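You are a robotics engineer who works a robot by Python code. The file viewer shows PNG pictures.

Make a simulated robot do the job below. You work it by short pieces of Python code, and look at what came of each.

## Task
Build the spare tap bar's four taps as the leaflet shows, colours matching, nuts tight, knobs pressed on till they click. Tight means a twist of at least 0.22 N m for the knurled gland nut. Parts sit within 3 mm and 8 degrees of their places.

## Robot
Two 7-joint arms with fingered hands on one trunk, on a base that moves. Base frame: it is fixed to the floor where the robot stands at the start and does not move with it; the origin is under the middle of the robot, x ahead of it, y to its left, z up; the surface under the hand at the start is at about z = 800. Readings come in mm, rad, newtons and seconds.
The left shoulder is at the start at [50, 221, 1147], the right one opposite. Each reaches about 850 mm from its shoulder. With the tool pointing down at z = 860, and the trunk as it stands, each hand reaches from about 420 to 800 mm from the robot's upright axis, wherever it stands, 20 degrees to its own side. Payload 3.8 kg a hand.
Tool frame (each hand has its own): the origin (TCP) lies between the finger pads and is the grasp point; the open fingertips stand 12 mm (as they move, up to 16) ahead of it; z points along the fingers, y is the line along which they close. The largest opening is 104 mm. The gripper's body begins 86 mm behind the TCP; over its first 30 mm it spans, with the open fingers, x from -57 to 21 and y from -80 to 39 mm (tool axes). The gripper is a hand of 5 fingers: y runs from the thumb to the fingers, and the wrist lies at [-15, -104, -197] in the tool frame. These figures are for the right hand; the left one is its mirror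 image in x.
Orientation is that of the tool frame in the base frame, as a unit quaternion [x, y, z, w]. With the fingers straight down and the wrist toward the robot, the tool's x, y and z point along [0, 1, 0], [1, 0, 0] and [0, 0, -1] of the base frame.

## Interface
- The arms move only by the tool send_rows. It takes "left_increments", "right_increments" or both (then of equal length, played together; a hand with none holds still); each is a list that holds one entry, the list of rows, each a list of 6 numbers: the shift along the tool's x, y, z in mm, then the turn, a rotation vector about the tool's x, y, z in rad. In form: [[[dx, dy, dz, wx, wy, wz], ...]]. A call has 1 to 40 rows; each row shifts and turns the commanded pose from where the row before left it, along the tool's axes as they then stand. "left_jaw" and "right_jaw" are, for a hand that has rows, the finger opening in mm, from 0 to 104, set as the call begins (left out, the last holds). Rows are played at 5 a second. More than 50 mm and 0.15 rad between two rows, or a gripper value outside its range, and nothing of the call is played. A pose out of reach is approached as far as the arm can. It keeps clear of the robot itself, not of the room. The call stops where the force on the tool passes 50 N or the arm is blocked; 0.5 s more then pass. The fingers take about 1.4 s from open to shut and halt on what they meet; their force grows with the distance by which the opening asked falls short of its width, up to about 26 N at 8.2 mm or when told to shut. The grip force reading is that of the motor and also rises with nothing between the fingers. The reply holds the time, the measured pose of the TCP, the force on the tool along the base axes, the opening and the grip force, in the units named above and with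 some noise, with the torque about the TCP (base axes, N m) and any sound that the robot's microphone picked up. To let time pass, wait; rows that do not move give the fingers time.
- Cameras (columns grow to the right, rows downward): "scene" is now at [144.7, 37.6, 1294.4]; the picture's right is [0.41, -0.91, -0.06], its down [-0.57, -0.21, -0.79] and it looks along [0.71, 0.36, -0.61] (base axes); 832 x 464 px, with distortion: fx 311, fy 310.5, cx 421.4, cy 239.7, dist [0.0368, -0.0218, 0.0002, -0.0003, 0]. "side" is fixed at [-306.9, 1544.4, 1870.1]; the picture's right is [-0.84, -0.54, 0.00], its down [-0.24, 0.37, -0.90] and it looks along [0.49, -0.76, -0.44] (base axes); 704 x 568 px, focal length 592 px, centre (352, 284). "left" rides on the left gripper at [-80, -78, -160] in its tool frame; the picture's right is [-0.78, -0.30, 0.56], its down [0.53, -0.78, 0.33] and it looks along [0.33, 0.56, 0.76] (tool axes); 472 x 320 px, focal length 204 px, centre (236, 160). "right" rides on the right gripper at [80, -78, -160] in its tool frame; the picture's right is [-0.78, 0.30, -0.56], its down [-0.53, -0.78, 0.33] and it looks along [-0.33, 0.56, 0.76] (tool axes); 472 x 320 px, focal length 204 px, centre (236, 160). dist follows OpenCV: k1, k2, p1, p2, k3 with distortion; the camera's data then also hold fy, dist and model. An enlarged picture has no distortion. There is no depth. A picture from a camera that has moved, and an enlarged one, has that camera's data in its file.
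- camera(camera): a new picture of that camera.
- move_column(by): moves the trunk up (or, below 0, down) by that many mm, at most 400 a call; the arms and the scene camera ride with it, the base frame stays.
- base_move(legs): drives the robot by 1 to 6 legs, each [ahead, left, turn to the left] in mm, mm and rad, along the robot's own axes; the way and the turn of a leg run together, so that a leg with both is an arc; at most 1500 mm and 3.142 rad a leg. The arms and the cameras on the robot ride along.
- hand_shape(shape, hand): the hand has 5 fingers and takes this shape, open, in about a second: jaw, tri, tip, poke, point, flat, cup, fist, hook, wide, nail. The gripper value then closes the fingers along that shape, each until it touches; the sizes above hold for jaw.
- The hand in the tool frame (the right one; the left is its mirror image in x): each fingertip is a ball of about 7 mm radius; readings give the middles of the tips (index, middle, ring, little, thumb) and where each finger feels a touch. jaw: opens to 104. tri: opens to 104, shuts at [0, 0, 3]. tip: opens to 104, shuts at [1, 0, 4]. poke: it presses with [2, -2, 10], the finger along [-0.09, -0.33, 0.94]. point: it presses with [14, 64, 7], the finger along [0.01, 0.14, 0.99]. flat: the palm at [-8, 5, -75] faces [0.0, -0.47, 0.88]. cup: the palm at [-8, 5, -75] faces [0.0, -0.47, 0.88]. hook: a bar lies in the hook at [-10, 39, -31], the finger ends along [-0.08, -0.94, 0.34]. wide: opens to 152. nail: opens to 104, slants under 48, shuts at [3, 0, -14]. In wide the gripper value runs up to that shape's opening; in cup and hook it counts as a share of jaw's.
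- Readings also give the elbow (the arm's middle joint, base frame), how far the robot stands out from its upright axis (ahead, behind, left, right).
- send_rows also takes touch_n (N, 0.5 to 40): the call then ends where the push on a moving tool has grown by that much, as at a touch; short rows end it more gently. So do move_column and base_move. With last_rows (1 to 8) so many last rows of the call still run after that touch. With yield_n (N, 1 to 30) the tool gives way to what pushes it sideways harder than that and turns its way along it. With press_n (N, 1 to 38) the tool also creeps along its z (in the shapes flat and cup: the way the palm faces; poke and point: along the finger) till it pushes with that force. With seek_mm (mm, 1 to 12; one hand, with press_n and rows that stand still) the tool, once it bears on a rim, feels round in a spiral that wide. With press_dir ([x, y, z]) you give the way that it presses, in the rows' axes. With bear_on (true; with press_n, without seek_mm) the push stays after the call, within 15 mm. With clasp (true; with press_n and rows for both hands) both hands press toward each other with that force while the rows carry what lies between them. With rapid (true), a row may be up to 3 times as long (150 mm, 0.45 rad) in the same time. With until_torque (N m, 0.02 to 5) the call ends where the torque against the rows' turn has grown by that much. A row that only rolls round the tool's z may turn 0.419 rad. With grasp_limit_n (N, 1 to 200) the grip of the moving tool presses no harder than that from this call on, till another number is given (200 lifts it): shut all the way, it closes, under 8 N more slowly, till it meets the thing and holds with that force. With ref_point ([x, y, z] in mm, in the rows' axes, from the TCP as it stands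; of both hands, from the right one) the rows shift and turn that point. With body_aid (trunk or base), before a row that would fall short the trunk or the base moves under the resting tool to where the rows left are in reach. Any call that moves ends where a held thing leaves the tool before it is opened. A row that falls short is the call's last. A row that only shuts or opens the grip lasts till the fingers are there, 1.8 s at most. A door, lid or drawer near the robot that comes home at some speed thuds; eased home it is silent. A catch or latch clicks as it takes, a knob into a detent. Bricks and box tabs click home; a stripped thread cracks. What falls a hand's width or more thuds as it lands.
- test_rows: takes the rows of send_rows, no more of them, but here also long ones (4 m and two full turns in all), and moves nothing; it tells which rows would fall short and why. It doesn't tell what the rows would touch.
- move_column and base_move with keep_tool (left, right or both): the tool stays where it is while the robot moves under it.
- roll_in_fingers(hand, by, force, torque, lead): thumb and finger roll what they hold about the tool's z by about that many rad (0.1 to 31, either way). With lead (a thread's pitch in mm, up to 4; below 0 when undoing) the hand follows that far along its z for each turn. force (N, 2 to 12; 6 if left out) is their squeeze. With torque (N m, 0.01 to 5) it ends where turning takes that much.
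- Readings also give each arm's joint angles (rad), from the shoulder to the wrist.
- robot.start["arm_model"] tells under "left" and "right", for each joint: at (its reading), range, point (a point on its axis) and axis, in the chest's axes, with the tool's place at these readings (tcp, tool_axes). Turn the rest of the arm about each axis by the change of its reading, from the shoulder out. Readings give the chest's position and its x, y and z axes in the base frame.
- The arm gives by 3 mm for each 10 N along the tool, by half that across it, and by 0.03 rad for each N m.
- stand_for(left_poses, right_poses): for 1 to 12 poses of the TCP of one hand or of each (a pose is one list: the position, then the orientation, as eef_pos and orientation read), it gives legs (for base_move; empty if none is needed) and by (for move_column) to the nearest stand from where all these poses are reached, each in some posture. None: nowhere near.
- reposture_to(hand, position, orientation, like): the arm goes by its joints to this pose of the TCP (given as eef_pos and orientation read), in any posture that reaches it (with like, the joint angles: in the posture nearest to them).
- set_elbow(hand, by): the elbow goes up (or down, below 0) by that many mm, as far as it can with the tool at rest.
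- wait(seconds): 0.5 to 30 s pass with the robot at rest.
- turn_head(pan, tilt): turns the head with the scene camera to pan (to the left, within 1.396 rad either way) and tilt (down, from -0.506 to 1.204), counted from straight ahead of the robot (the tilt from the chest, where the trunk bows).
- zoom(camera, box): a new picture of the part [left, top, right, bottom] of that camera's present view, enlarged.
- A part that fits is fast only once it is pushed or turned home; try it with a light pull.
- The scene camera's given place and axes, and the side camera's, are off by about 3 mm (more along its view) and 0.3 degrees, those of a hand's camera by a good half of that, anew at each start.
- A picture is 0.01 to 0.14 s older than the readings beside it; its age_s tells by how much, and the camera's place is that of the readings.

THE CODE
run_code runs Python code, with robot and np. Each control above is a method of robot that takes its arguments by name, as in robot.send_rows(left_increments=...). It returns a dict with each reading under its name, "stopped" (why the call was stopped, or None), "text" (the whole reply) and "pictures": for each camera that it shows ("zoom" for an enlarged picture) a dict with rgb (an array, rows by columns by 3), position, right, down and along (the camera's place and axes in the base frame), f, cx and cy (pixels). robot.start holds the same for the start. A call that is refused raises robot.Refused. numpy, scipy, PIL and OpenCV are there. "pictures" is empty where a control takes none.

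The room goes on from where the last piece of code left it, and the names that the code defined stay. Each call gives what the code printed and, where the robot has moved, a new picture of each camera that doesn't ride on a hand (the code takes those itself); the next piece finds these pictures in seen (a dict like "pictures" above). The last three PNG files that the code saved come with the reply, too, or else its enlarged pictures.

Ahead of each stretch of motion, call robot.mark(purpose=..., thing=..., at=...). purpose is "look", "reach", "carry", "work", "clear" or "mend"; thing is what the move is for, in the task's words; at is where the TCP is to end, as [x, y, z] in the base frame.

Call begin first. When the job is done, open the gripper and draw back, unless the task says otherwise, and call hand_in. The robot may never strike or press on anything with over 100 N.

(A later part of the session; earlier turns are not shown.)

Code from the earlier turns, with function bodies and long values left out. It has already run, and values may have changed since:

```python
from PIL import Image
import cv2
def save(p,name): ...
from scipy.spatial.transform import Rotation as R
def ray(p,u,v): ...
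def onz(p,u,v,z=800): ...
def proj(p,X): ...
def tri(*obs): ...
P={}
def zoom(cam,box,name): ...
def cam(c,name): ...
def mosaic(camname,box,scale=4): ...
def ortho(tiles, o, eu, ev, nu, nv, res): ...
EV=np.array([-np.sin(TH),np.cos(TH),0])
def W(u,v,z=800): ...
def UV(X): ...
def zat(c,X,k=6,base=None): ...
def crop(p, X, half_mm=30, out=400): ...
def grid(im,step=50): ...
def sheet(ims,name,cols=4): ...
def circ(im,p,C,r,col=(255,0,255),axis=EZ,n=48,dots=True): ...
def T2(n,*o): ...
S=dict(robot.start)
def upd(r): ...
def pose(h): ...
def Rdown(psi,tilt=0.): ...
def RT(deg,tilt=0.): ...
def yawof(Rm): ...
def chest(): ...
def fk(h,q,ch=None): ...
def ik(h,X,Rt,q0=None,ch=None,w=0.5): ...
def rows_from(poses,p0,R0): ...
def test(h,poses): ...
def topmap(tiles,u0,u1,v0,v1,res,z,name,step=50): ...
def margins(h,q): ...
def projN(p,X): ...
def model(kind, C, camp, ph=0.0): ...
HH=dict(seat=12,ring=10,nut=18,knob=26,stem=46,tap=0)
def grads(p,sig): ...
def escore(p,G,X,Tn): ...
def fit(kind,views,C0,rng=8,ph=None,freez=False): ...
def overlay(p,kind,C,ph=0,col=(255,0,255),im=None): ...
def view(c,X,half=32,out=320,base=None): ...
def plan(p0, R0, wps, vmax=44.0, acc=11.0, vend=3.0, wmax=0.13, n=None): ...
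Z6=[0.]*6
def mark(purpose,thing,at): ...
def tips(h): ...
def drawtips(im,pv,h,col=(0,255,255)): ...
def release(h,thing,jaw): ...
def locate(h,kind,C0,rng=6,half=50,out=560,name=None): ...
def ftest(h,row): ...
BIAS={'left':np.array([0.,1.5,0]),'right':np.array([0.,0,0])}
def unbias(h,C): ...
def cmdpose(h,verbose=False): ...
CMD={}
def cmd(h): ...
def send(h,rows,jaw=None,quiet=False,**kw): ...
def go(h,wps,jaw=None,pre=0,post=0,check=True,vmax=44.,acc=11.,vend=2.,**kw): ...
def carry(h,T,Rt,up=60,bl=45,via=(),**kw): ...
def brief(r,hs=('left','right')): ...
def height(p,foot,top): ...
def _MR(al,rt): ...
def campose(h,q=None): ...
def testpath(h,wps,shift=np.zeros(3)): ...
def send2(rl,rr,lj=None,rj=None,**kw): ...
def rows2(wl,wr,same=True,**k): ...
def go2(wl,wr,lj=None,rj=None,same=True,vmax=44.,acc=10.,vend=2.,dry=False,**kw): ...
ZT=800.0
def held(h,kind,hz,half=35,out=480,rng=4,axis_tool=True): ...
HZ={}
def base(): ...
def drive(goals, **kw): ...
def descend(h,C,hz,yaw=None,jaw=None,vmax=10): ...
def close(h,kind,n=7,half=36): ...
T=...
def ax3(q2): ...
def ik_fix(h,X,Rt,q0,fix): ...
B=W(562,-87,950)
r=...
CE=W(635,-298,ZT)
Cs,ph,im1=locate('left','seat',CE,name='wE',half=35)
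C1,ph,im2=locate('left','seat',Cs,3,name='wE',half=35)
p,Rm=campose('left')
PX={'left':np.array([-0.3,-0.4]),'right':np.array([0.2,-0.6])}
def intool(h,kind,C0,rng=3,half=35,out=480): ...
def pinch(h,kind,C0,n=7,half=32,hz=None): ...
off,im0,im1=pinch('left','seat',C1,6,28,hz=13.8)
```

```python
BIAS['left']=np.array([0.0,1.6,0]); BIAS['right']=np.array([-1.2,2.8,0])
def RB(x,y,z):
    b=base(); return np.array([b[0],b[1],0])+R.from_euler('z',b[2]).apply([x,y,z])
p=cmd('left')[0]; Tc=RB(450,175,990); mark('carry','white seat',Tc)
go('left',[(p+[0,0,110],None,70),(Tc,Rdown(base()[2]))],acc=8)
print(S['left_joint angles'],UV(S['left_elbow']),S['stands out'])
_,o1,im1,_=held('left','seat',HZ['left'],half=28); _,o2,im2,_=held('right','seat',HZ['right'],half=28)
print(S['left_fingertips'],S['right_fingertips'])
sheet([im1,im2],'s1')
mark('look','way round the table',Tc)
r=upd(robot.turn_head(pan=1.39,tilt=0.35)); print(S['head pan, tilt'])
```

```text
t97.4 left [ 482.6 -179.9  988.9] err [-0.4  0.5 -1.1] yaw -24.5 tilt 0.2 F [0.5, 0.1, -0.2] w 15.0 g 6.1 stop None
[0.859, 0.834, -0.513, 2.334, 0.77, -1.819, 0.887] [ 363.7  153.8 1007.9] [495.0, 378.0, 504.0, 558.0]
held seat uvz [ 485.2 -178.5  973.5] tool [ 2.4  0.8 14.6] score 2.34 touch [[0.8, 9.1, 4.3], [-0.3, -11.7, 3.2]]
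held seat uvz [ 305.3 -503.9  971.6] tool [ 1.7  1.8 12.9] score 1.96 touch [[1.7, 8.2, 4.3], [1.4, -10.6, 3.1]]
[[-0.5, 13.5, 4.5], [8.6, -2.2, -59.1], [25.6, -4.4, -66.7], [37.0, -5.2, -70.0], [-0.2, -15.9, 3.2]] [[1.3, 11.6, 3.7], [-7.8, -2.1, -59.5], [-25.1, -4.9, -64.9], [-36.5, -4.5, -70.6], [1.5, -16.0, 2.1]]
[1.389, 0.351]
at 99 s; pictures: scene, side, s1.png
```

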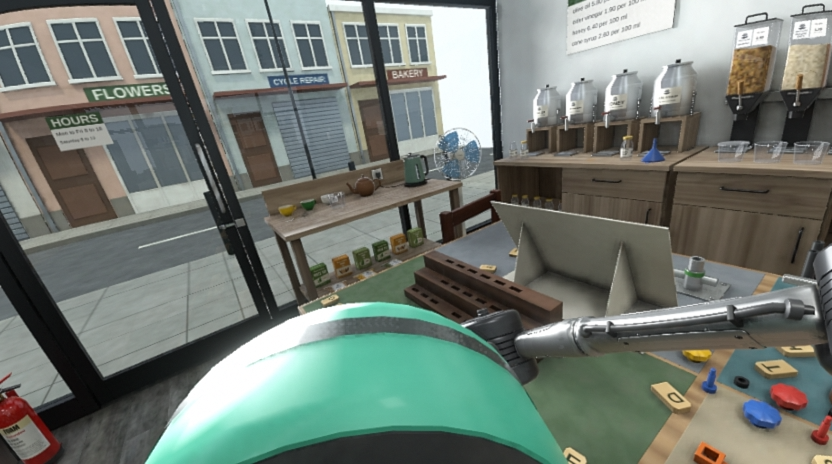

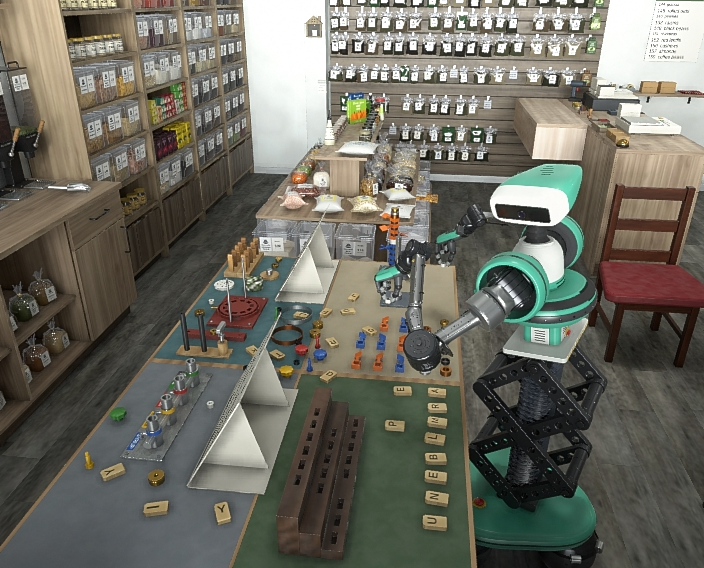

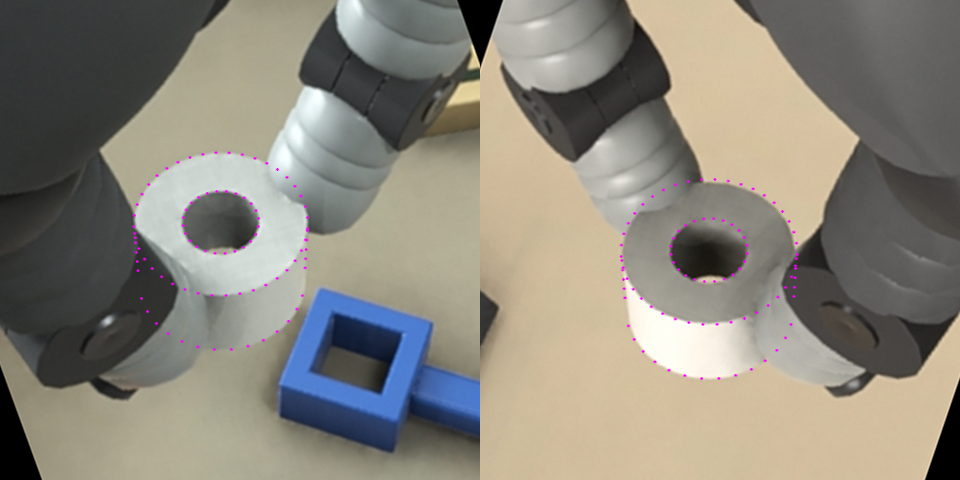

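```python
s3=seen['scene']; P['scene3']=s3
z=zoom('scene',[240,110,540,330],'a1'); Image.fromarray(grid(z['rgb'])).save('a1.png')
for n,(u,v) in dict(door_bottom_R=(300,305),door_b2=(95,402),door_b3=(230,350),ext=(35,455)).items(): print(n,UV(onz(s3,u,v,0)))
im=P['scene0']['rgb'][40:330,0:260]; Image.fromarray(grid(cv2.resize(im,None,fx=3,fy=3,interpolation=cv2.INTER_CUBIC),60)).save('a2.png')
z=zoom('side',[230,190,480,300],'a3')
print(UV(s3['position']))
```

```text
door_bottom_R [ 407.7 2431.1    0. ]
door_b2 [-860.5 2301.2    0. ]
door_b3 [-129.7 2215.8    0. ]
ext [-1079.   2029.3     0. ]
[ 112.6 -103.  1317.4]
at 99 s; pictures: a1.png, a2.png, a3.png
```

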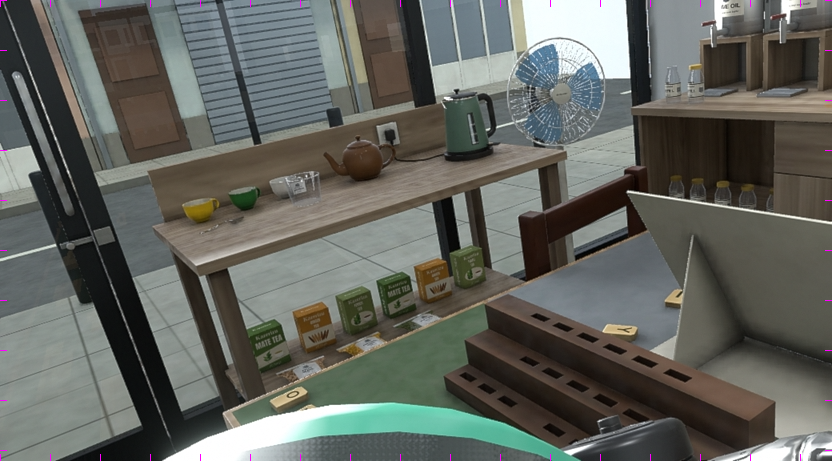

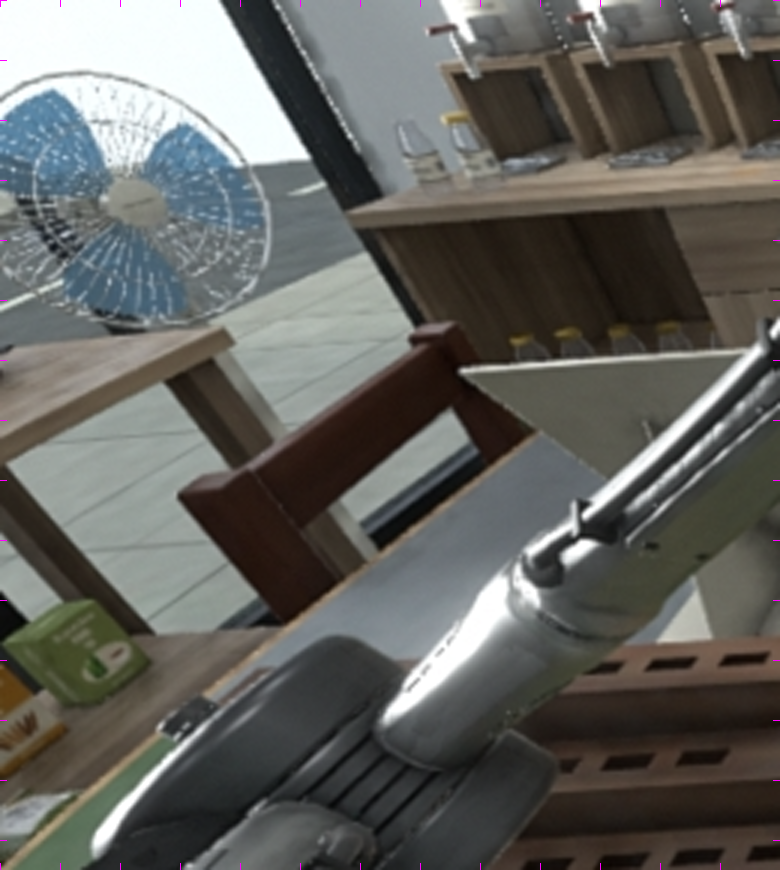

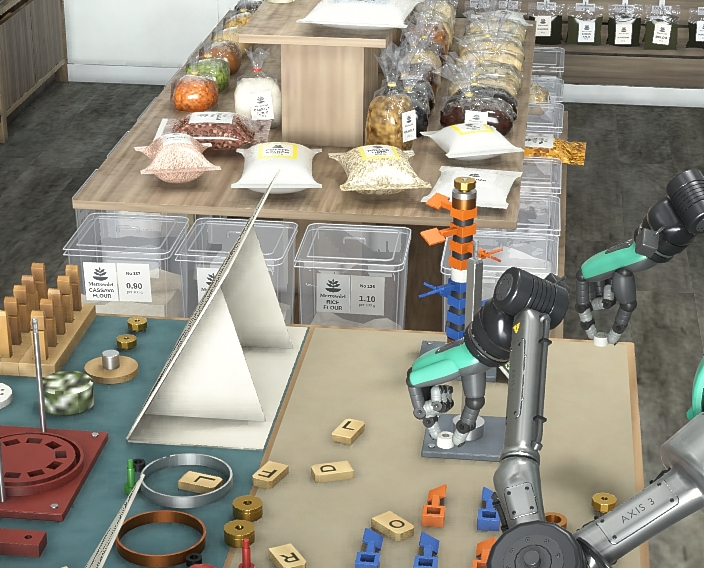

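```python
a1=P['a1']; s=P['side0']; sc=P['scene0']
print('other chair',height(s,(608,372),(617,187)),height(s,(682,372),(694,191)))
def onv(p,u_,v_,v):
    o,d=ray(p,u_,v_); t=(v-o@EV)/(d@EV); return o+t*d
T2('chair near post',(a1,531,214),(sc,68.3,201.7)); T2('chair far post',(a1,637,168),(sc,145,149.3)); T2('side table FR',(a1,566,152),(sc,75,149.3))
for zz in (750,800,850,900,950):
    print(zz,'chair',UV(onz(a1,531,214,zz))[:2],UV(onz(a1,637,168,zz))[:2],'side table',UV(onz(a1,195,262,zz))[:2],UV(onz(a1,566,152,zz))[:2],UV(onz(a1,155,222,zz))[:2])
print('table left end',UV(onz(a1,222,412,800)),UV(onz(a1,640,235,800)))
a3=P['a3']
for zz in (600,700,800,900): print(zz,'display',UV(onz(a3,73,200,zz))[:2],UV(onz(a3,518,222,zz))[:2],'bin',UV(onz(a3,293,265,zz))[:2])
zoom('right',[0,0,236,160],'b1'); zoom('right',[236,0,472,160],'b2')
im=P['r0']['rgb'][60:260,280:472]; Image.fromarray(grid(cv2.resize(im,None,fx=4,fy=4,interpolation=cv2.INTER_CUBIC),40)).save('b1.png')
c=cam('right','b2'); Image.fromarray(grid(cv2.resize(c['rgb'],None,fx=2,fy=2,interpolation=cv2.INTER_CUBIC),40)).save('b2.png')
c=cam('left','b3'); Image.fromarray(grid(cv2.resize(c['rgb'],None,fx=2,fy=2,interpolation=cv2.INTER_CUBIC),40)).save('b3.png')
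```

```text
other chair (array([-220.8, -130.9,  800. ]), np.float64(593.7489862155235)) (array([-453.3, -162.2,  800. ]), np.float64(577.6681977609039))
chair near post [1509.7 1734.4  610.5] [3. 3.]
chair far post [1528.4 1221.8  833.1] [0.7 0.7]
side table FR [1814.1 1858.1  763.1] [0.2 0.2]
750 chair [1239.3 1377.2] [1773.8 1451.5] side table [ 394.4 1944.2] [1855.1 1905.3] [ 399.9 2661.4]
800 chair [1140.1 1246.7] [1627.5 1314.5] side table [ 369.5 1763.8] [1701.5 1728.3] [ 374.6 2417.8]
850 chair [1040.8 1116.3] [1481.1 1177.5] side table [ 344.7 1583.4] [1548.  1551.4] [ 349.3 2174.2]
900 chair [941.5 985.9] [1334.7 1040.5] side table [ 319.9 1403. ] [1394.4 1374.4] [ 324.  1930.6]
950 chair [842.2 855.5] [1188.3  903.6] side table [ 295.1 1222.6] [1240.9 1197.4] [ 298.6 1687. ]
table left end [218.8 885.9 800. ] [1169.1  887.6  800. ]
600 display [ 1475.5 -1991.3] [  457.1 -1980.3] bin [  909.7 -1657.3]
700 display [ 1388.9 -1714.1] [  450.6 -1703.9] bin [  867.5 -1406.4]
800 display [ 1302.2 -1436.9] [  444.1 -1427.6] bin [  825.4 -1155.5]
900 display [ 1215.5 -1159.7] [  437.6 -1151.3] bin [ 783.3 -904.6]
at 99 s; pictures: b1.png, b2.png, b3.png
```

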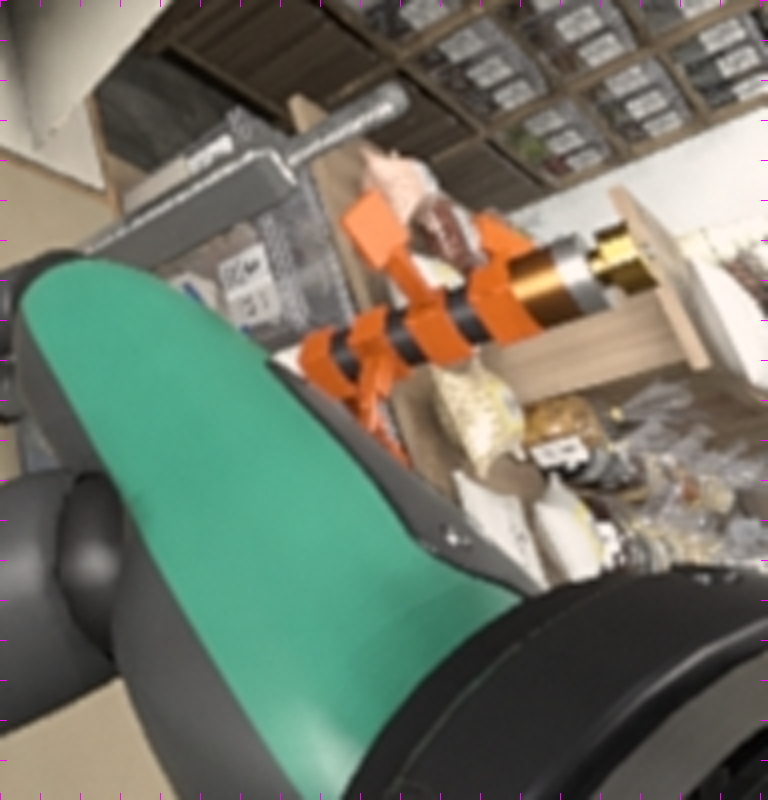

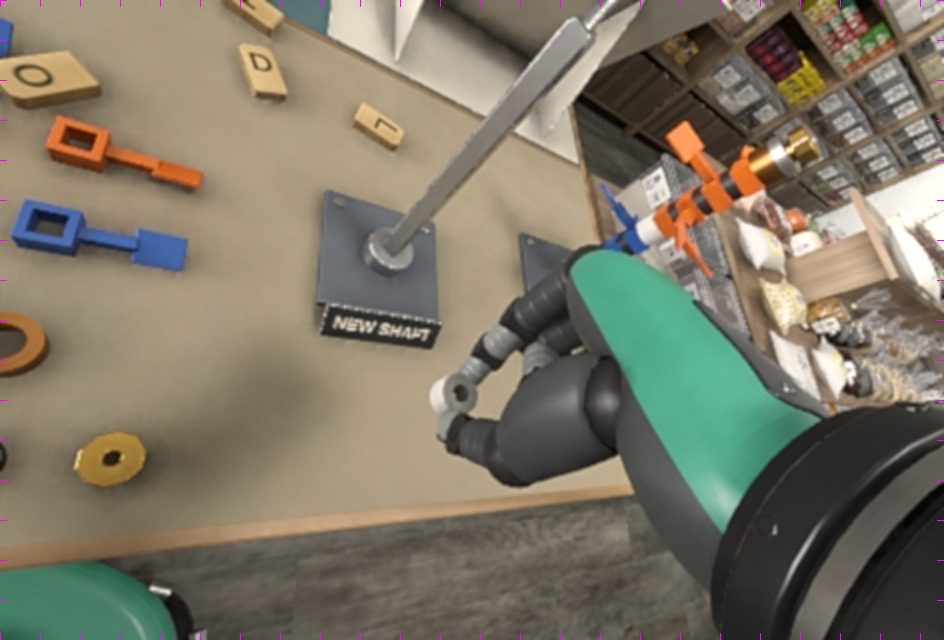

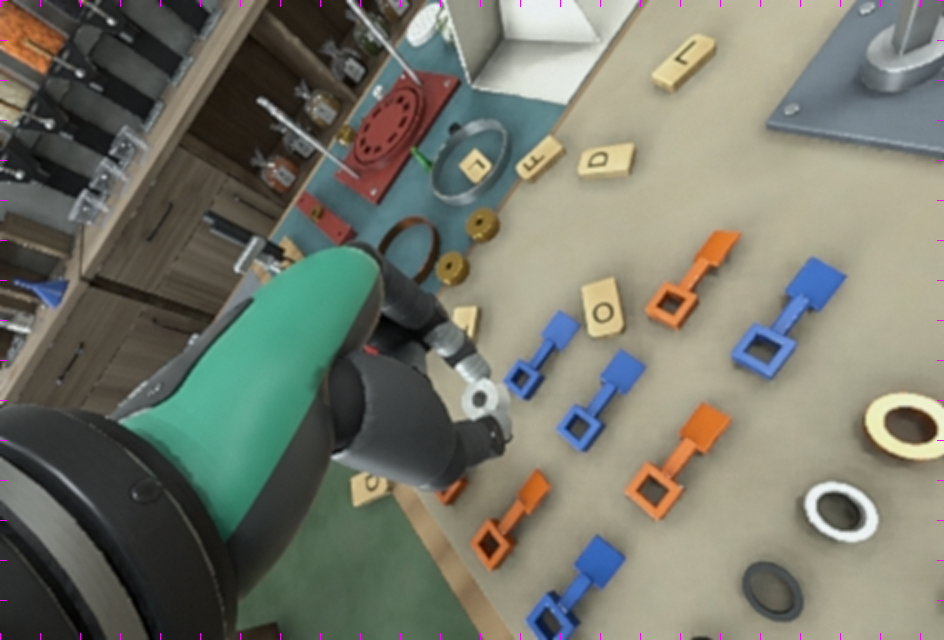

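```python
T2('display corner',(a3,73,200),(P['r0'],353.2,84.2))
z=zoom('side',[240,100,500,310],'a1'); Image.fromarray(grid(z['rgb'])).save('a1.png')
z=zoom('side',[450,130,704,400],'a2'); Image.fromarray(grid(z['rgb'])).save('a2.png')
z=zoom('scene',[0,280,320,464],'a3'); Image.fromarray(grid(z['rgb'])).save('a3.png')
```

```text
display corner [ 1442.7 -1881.6   630.6] [8.5 8.5]
at 99 s; pictures: a1.png, a2.png, a3.png
```

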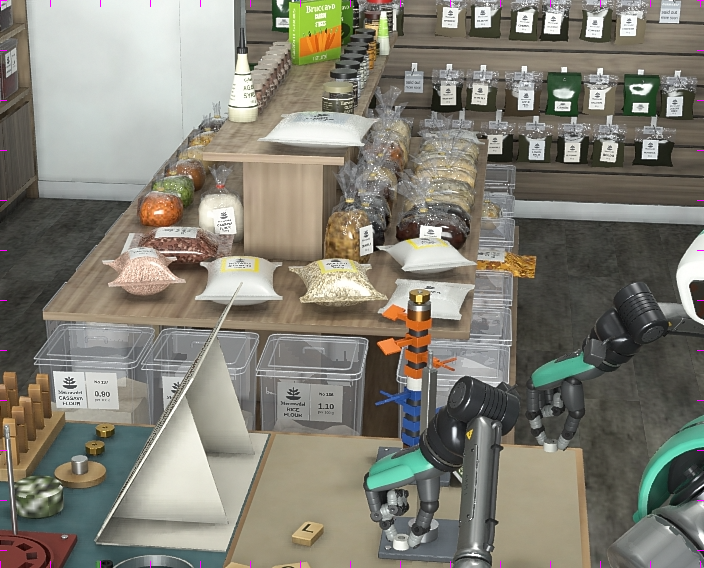

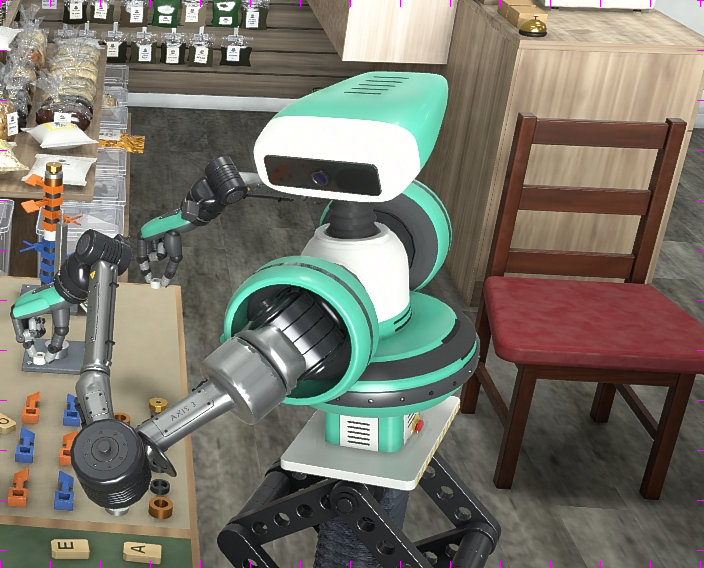

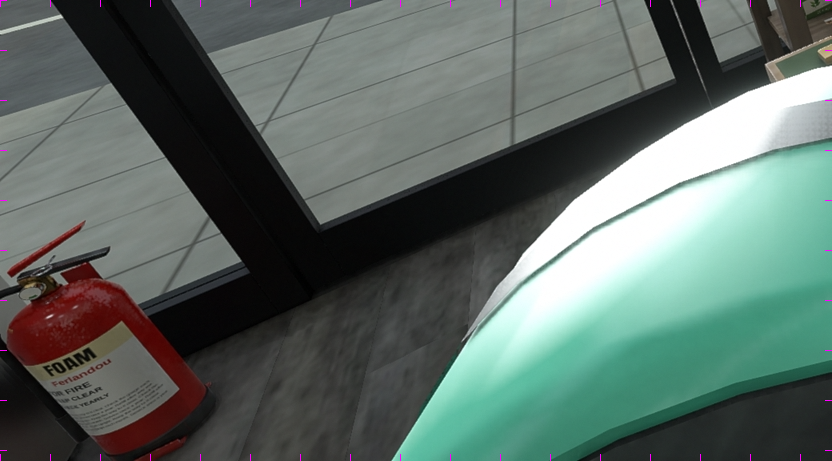

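```python
a2=P['a2']; a3=P['a3']; a1=P['a1']
print('wall',UV(onz(a3,310,300,0)),UV(onz(a3,600,172,0)))
for n,uv in dict(chairFL=(505,488),chairFR=(650,497),chairBL=(468,412),counter=(468,305)).items(): print(n,UV(onz(a2,*uv,0)))
z=zoom('side',[440,440,640,568],'b1'); Image.fromarray(grid(z['rgb'])).save('b1.png')
b=base(); print(UV([b[0],b[1],0]),S['stands out'])
im=z['rgb'].copy()
for r_,col in((300,(255,0,255)),(380,(255,255,0))):
    circ(im,z,[b[0],b[1],0],r_,col,n=90)
Image.fromarray(im).save('b1.png')
zr=zoom('right',[280,60,398,140],'b2'); Image.fromarray(grid(cv2.resize(zr['rgb'],None,fx=2,fy=2,interpolation=cv2.INTER_CUBIC),40)).save('b2.png')
zb=zoom('side',[245,200,362,270],'b3'); Image.fromarray(grid(zb['rgb'])).save('b3.png')
```

```text
wall [-816.2 2192.1    0. ] [-160.2 2185.7    0. ]
chairFL [ -699.1 -1477.7     0. ]
chairFR [-1072.5 -1484.2     0. ]
chairBL [ -693.6 -1891.8     0. ]
counter [ -866.8 -2681.9     0. ]
[   1.  -153.2    0. ] [495.0, 378.0, 503.0, 558.0]
at 99 s; pictures: b1.png, b2.png, b3.png
```

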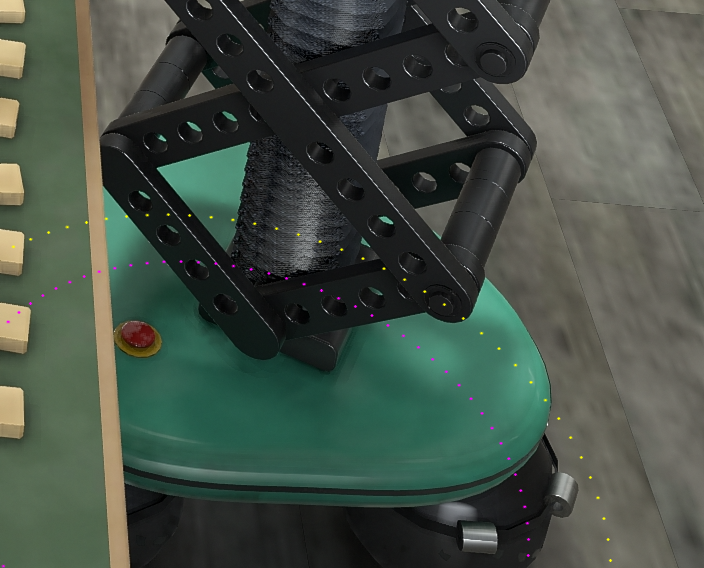

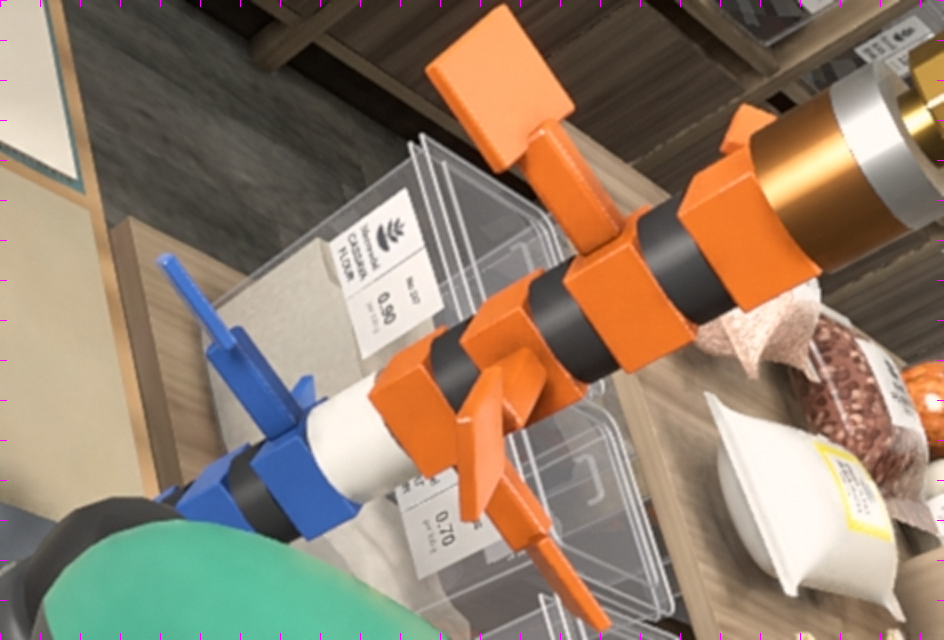

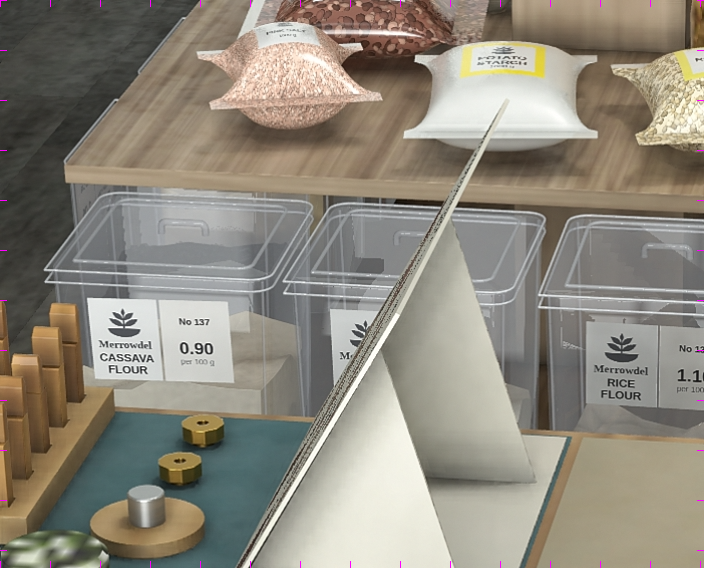

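```python
T2('label',(P['b3'],87,297),(P['b2'],405/2,188/2)); T2('lid',(P['b3'],45,270),(P['b2'],420/2,133/2)); T2('label2',(P['b3'],93,378),(P['b2'],330/2,243/2))
for zz in (100,150,200,250,300): print(zz,UV(onz(P['b2'],130/2,216/2,zz)),UV(onz(P['b2'],183/2,485/2,zz)))
print('table end',UV(onz(P['b2'],68/2,0,800)),UV(onz(P['b2'],157/2,495/2,800)))
print('shelf foot',UV(onz(P['b2'],265/2,72/2,0)))
z=P['b1']
for zz in (150,200,250): print(zz,[ (UV(onz(z,*uv,zz))-[1,-153,0])[:2] for uv in[(550,400),(500,475),(400,497),(200,490),(125,475)]])
```

```text
label [ 1413.2 -1831.5   508.6] [4.1 4.1]
lid [ 1453.  -1821.    541.1] [3.7 3.7]
label2 [ 1415.6 -1840.3   414.4] [3.2 3.2]
100 [ 1737.1 -1959.1   100. ] [ 1323.9 -1959.5   100. ]
150 [ 1666.8 -1884.5   150. ] [ 1273.3 -1884.9   150. ]
200 [ 1596.5 -1809.9   200. ] [ 1222.8 -1810.3   200. ]
250 [ 1526.2 -1735.3   250. ] [ 1172.3 -1735.6   250. ]
300 [ 1455.9 -1660.6   300. ] [ 1121.7 -1661.    300. ]
table end [ 869.6 -899.6  800. ] [ 606.  -896.1  800. ]
shelf foot [ 2390.8 -2573.2     0. ]
150 [array([-301.5,    9.7]), array([-230. ,  114.1]), array([-126.7,  154.5]), array([ 67.9, 172.3]), array([140.5, 164. ])]
200 [array([-281.8,   58.3]), array([-212.5,  159.7]), array([-112.2,  198.9]), array([ 76.8, 216.2]), array([147.3, 208.2])]
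250 [array([-262.2,  107. ]), array([-194.9,  205.3]), array([-97.7, 243.3]), array([ 85.7, 260.1]), array([154.1, 252.3])]
at 99 s; pictures: none, as the robot has not moved
```

```python
sfull=robot.camera(camera='side')['pictures']['side']
im=topmap([sfull],-1300,2700,-2900,700,4.0,0,'o1',step=400)
route=[(1,-153,-24.5),(-200,-330,-50),(-200,-900,-90),(-200,-1370,-90),(1300,-1370,-90),(1760,-1370,-90),(1790,-900,-160),(1700,50,-190)]
for u,v,hd in route:
    c=(int((700-v)/4),int((2700-u)/4)); cv2.circle(im,c,int(340/4),(255,0,255),1)
    cv2.line(im,c,(int(c[0]-np.sin(np.radians(hd))*120),int(c[1]-np.cos(np.radians(hd))*120)),(255,0,255),1)
cv2.rectangle(im,(int((700-890)/4),int((2700-1255)/4)),(int((700+897)/4),int((2700-240)/4)),(0,255,255),1)
Image.fromarray(im).save('o1.png')
```

```text
at 99 s; pictures: o1.png
```

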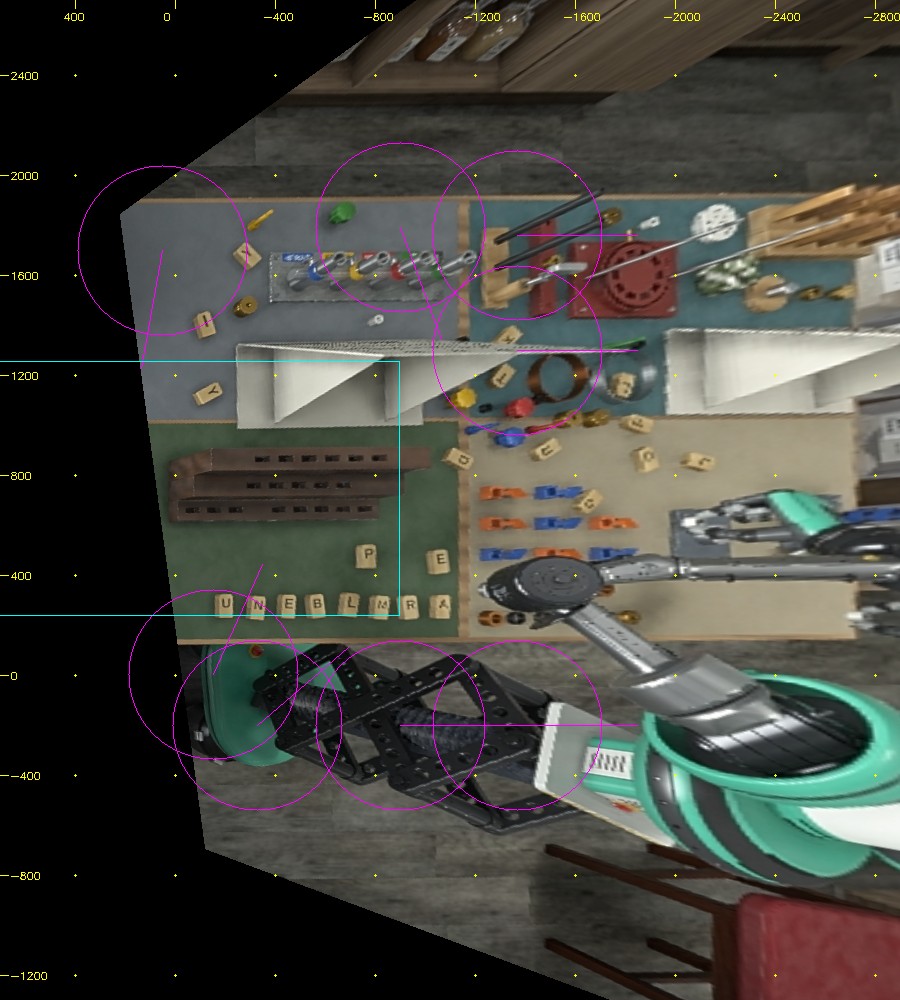

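```python
mark('carry','white seats',W(-25,-1820,990))
drive([(-200,-330,-50),(-200,-900,-90),(-200,-1365,-90)])
print(S['stands out'])
```

```text
legs [[-53.4, -264.58, -0.45], [546.66, -198.97, -0.7], [465.0, 0.0, 0.0]]
base [ -200.2 -1370.8] -89.29
t109.3 left [  -13.3 -1819.5   988. ] err  yaw -89.0 tilt 0.1 F [-0.1, -0.6, -0.4] w 13.6 g 5.8 stop None
t109.3 right [ -384.1 -1798.9   984.5] err  yaw -89.0 tilt 0.3 F [0.8, 0.5, -0.2] w 11.4 g 6.6 stop None
[496.0, 374.0, 503.0, 558.0]
at 109 s; pictures: scene, side
```

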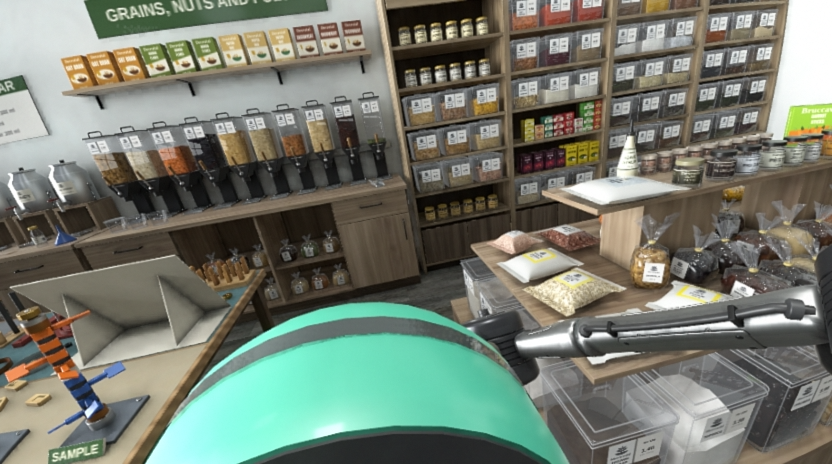

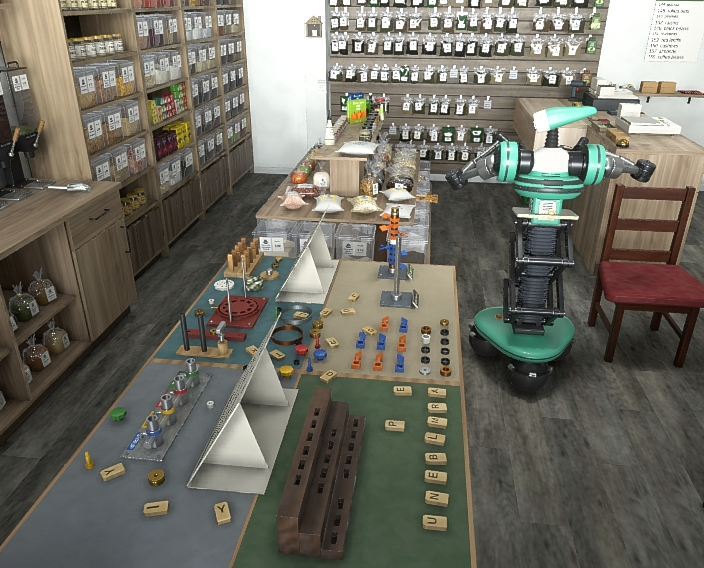

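```python
rb=P['b2']; sa=P['a1']
z=zoom('scene',[410,170,690,330],'a1'); Image.fromarray(grid(z['rgb'])).save('a1.png')
z=zoom('scene',[200,240,340,360],'a2'); Image.fromarray(grid(z['rgb'])).save('a2.png')
c=cam('left','b3'); Image.fromarray(grid(cv2.resize(c['rgb'],None,fx=2,fy=2,interpolation=cv2.INTER_CUBIC),40)).save('b3.png')
```

```text
at 109 s; pictures: a1.png, a2.png, b3.png
```

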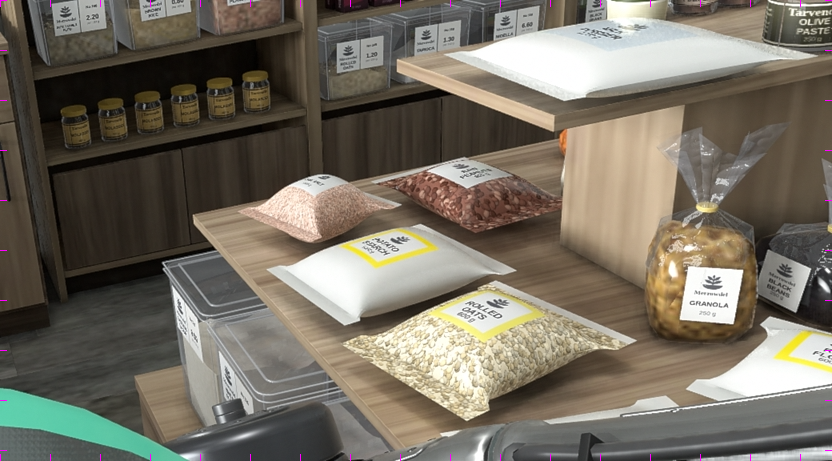

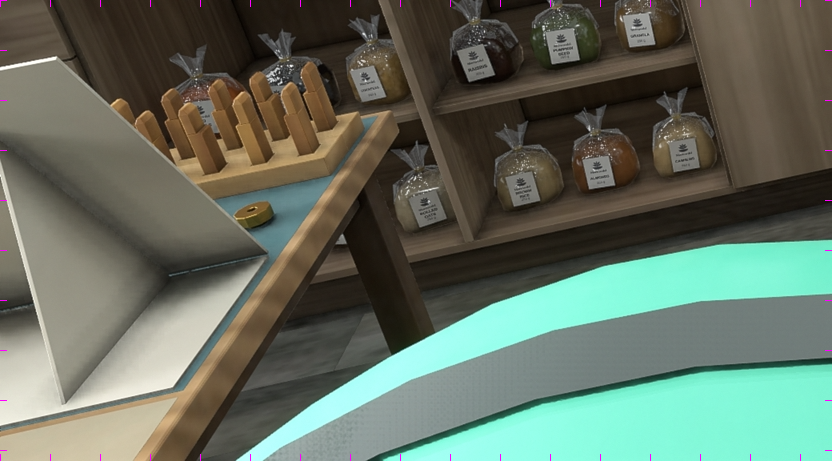

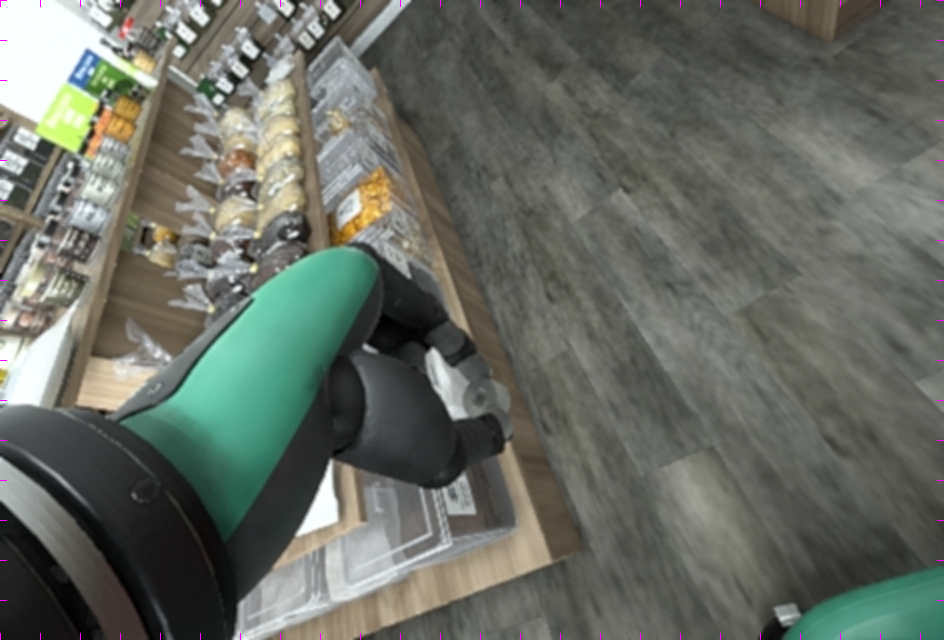

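```python
T2('plinth far corner',(P['a1'],135,377),(rb,65,108))
T2('shelf near corner',(P['a1'],553,120),(sa,344,158)); T2('shelf far corner',(P['a1'],398,59),(sa,203,154))
print('plinth near foot',UV(onz(P['b3'],583/2,550/2,0)),[UV(onz(P['b3'],552/2,565/2,zz)) for zz in(200,250)])
print('table corner',UV(onz(P['a2'],390,112,800)))
sd=seen['side']
z=zoom('side',[455,290,595,405],'b1'); im=z['rgb'].copy(); b=base()
for r_,col in((300,(255,0,255)),(380,(255,255,0))): circ(im,z,[b[0],b[1],60],r_,col,n=90)
Image.fromarray(im).save('b1.png')
```

```text
plinth far corner [ 1546.2 -1758.7   230.8] [4.1 4.1]
shelf near corner [  771.2 -2127.3   956.6] [3.2 3.2]
shelf far corner [ 1103.5 -2125.6   958.3] [0.3 0.3]
plinth near foot [  348.1 -1778.7     0. ] [array([  350.6, -1766.9,   200. ]), array([  327.1, -1765.7,   250. ])]
table corner [1227.8 -898.3  800. ]
at 109 s; pictures: b1.png
```

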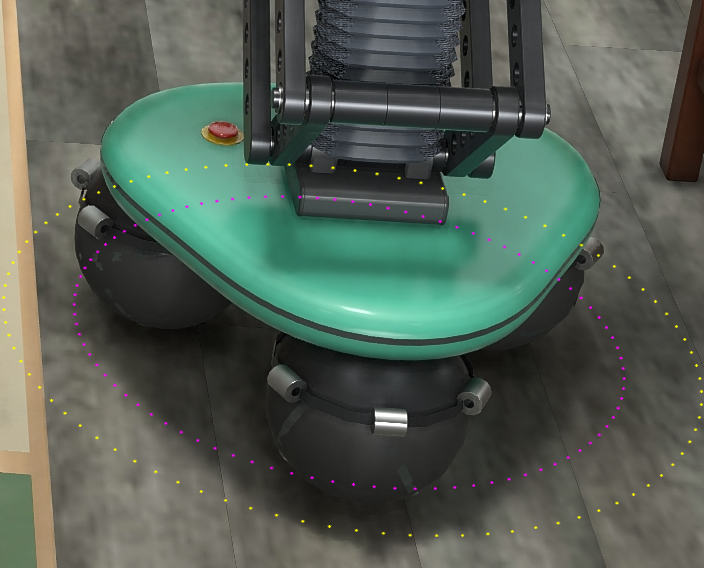

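```python
mark('carry','white seats',W(1925,-1815,990))
drive([(1250,-1365,-90),(1750,-1365,-90)])
```

```text
legs [[3.21, 1450.21, -0.01], [-0.0, 500.0, 0.0]]
base [ 1774.9 -1374.3] -91.18
t120.5 left [ 1942.7 -1827.3   988.7] err  yaw -90.9 tilt 0.2 F [-0.2, -0.5, 0.3] w 13.7 g 5.5 stop None
t120.5 right [ 1571.2 -1793.7   985.4] err  yaw -91.2 tilt 0.2 F [0.7, -0.5, -0.3] w 12.3 g 7.0 stop None
at 121 s; pictures: scene, side
```

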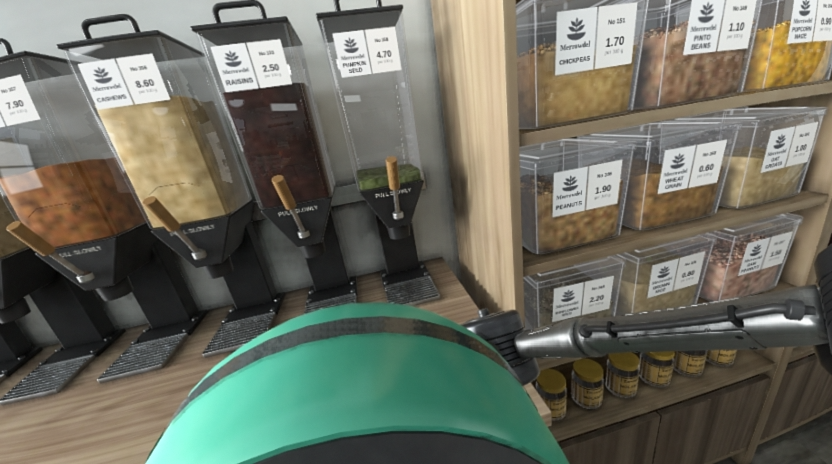

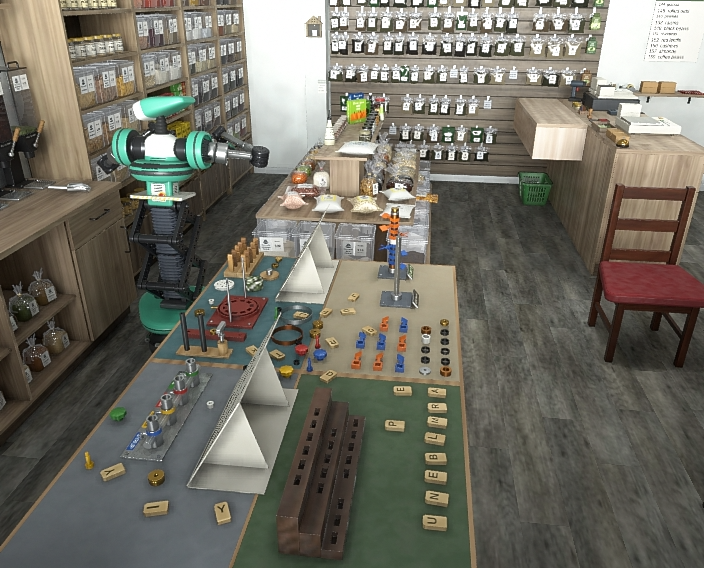

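```python
mark('carry','white seats',W(1280,60,990))
r=upd(robot.turn_head(pan=0.0,tilt=0.55))
drive([(1750,-850,-165),(1730,60,-190)])
print(S['stands out'])
```

```text
legs [[-426.31, -367.65, -1.29], [-19.87, -917.27, -0.44]]
base [1724.    62.9] -190.01
t131.5 left [1251.7  -32.2  989.8] err  yaw 170.3 tilt 0.2 F [1.2, -0.8, -0.4] w 13.7 g 6.2 stop None
t131.5 right [1342.3  327.3  985.7] err  yaw 170.0 tilt 0.3 F [0.1, -0.4, -0.4] w 11.5 g 7.0 stop None
    cut short: leg 1
[495.0, 356.0, 504.0, 557.0]
at 132 s; pictures: scene, side
```

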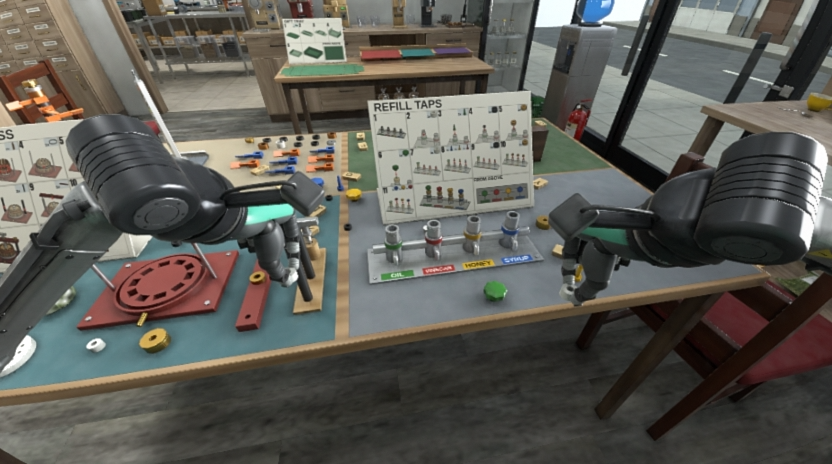

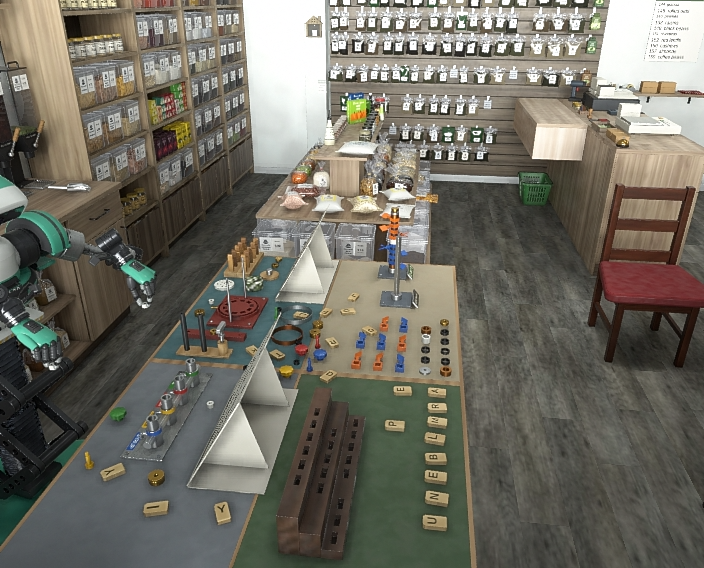

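```python
print([l for l in S['text'].split('\n') if not l.startswith(('left_','right_'))])
Tl=mosaic('scene',[360,85,545,230],6); print(len(Tl))
z=zoom('scene',[330,85,590,230],'a1')
# flat view of the leaflet
o=W(775,80,1062); ex=EV; ey=(W(918,0,800)-W(775,0,1062)); ey/=np.linalg.norm(ey)
im=ortho(Tl,o-10*ey,ex,ey,1470,1070,0.3); Image.fromarray(im).save('leaf.png')
```

```text
['time_s: 131.5', 'trunk travel left (down, up): [-223.0, 233.0]', 'robot x, y, heading: [1535.9, 785.6, -2.88]', 'stands out: [495.0, 356.0, 504.0, 557.0]', 'chest position: [1526.9, 782.7, 1150.4]', 'chest axes: [[-0.9558, -0.2567, -0.1432], [0.2595, -0.9657, -0.0011], [-0.138, -0.0383, 0.9897]]', 'head pan, tilt: [0.002, 0.552]', 'cut short: leg 1']
4
at 132 s; pictures: a1.png, leaf.png
```

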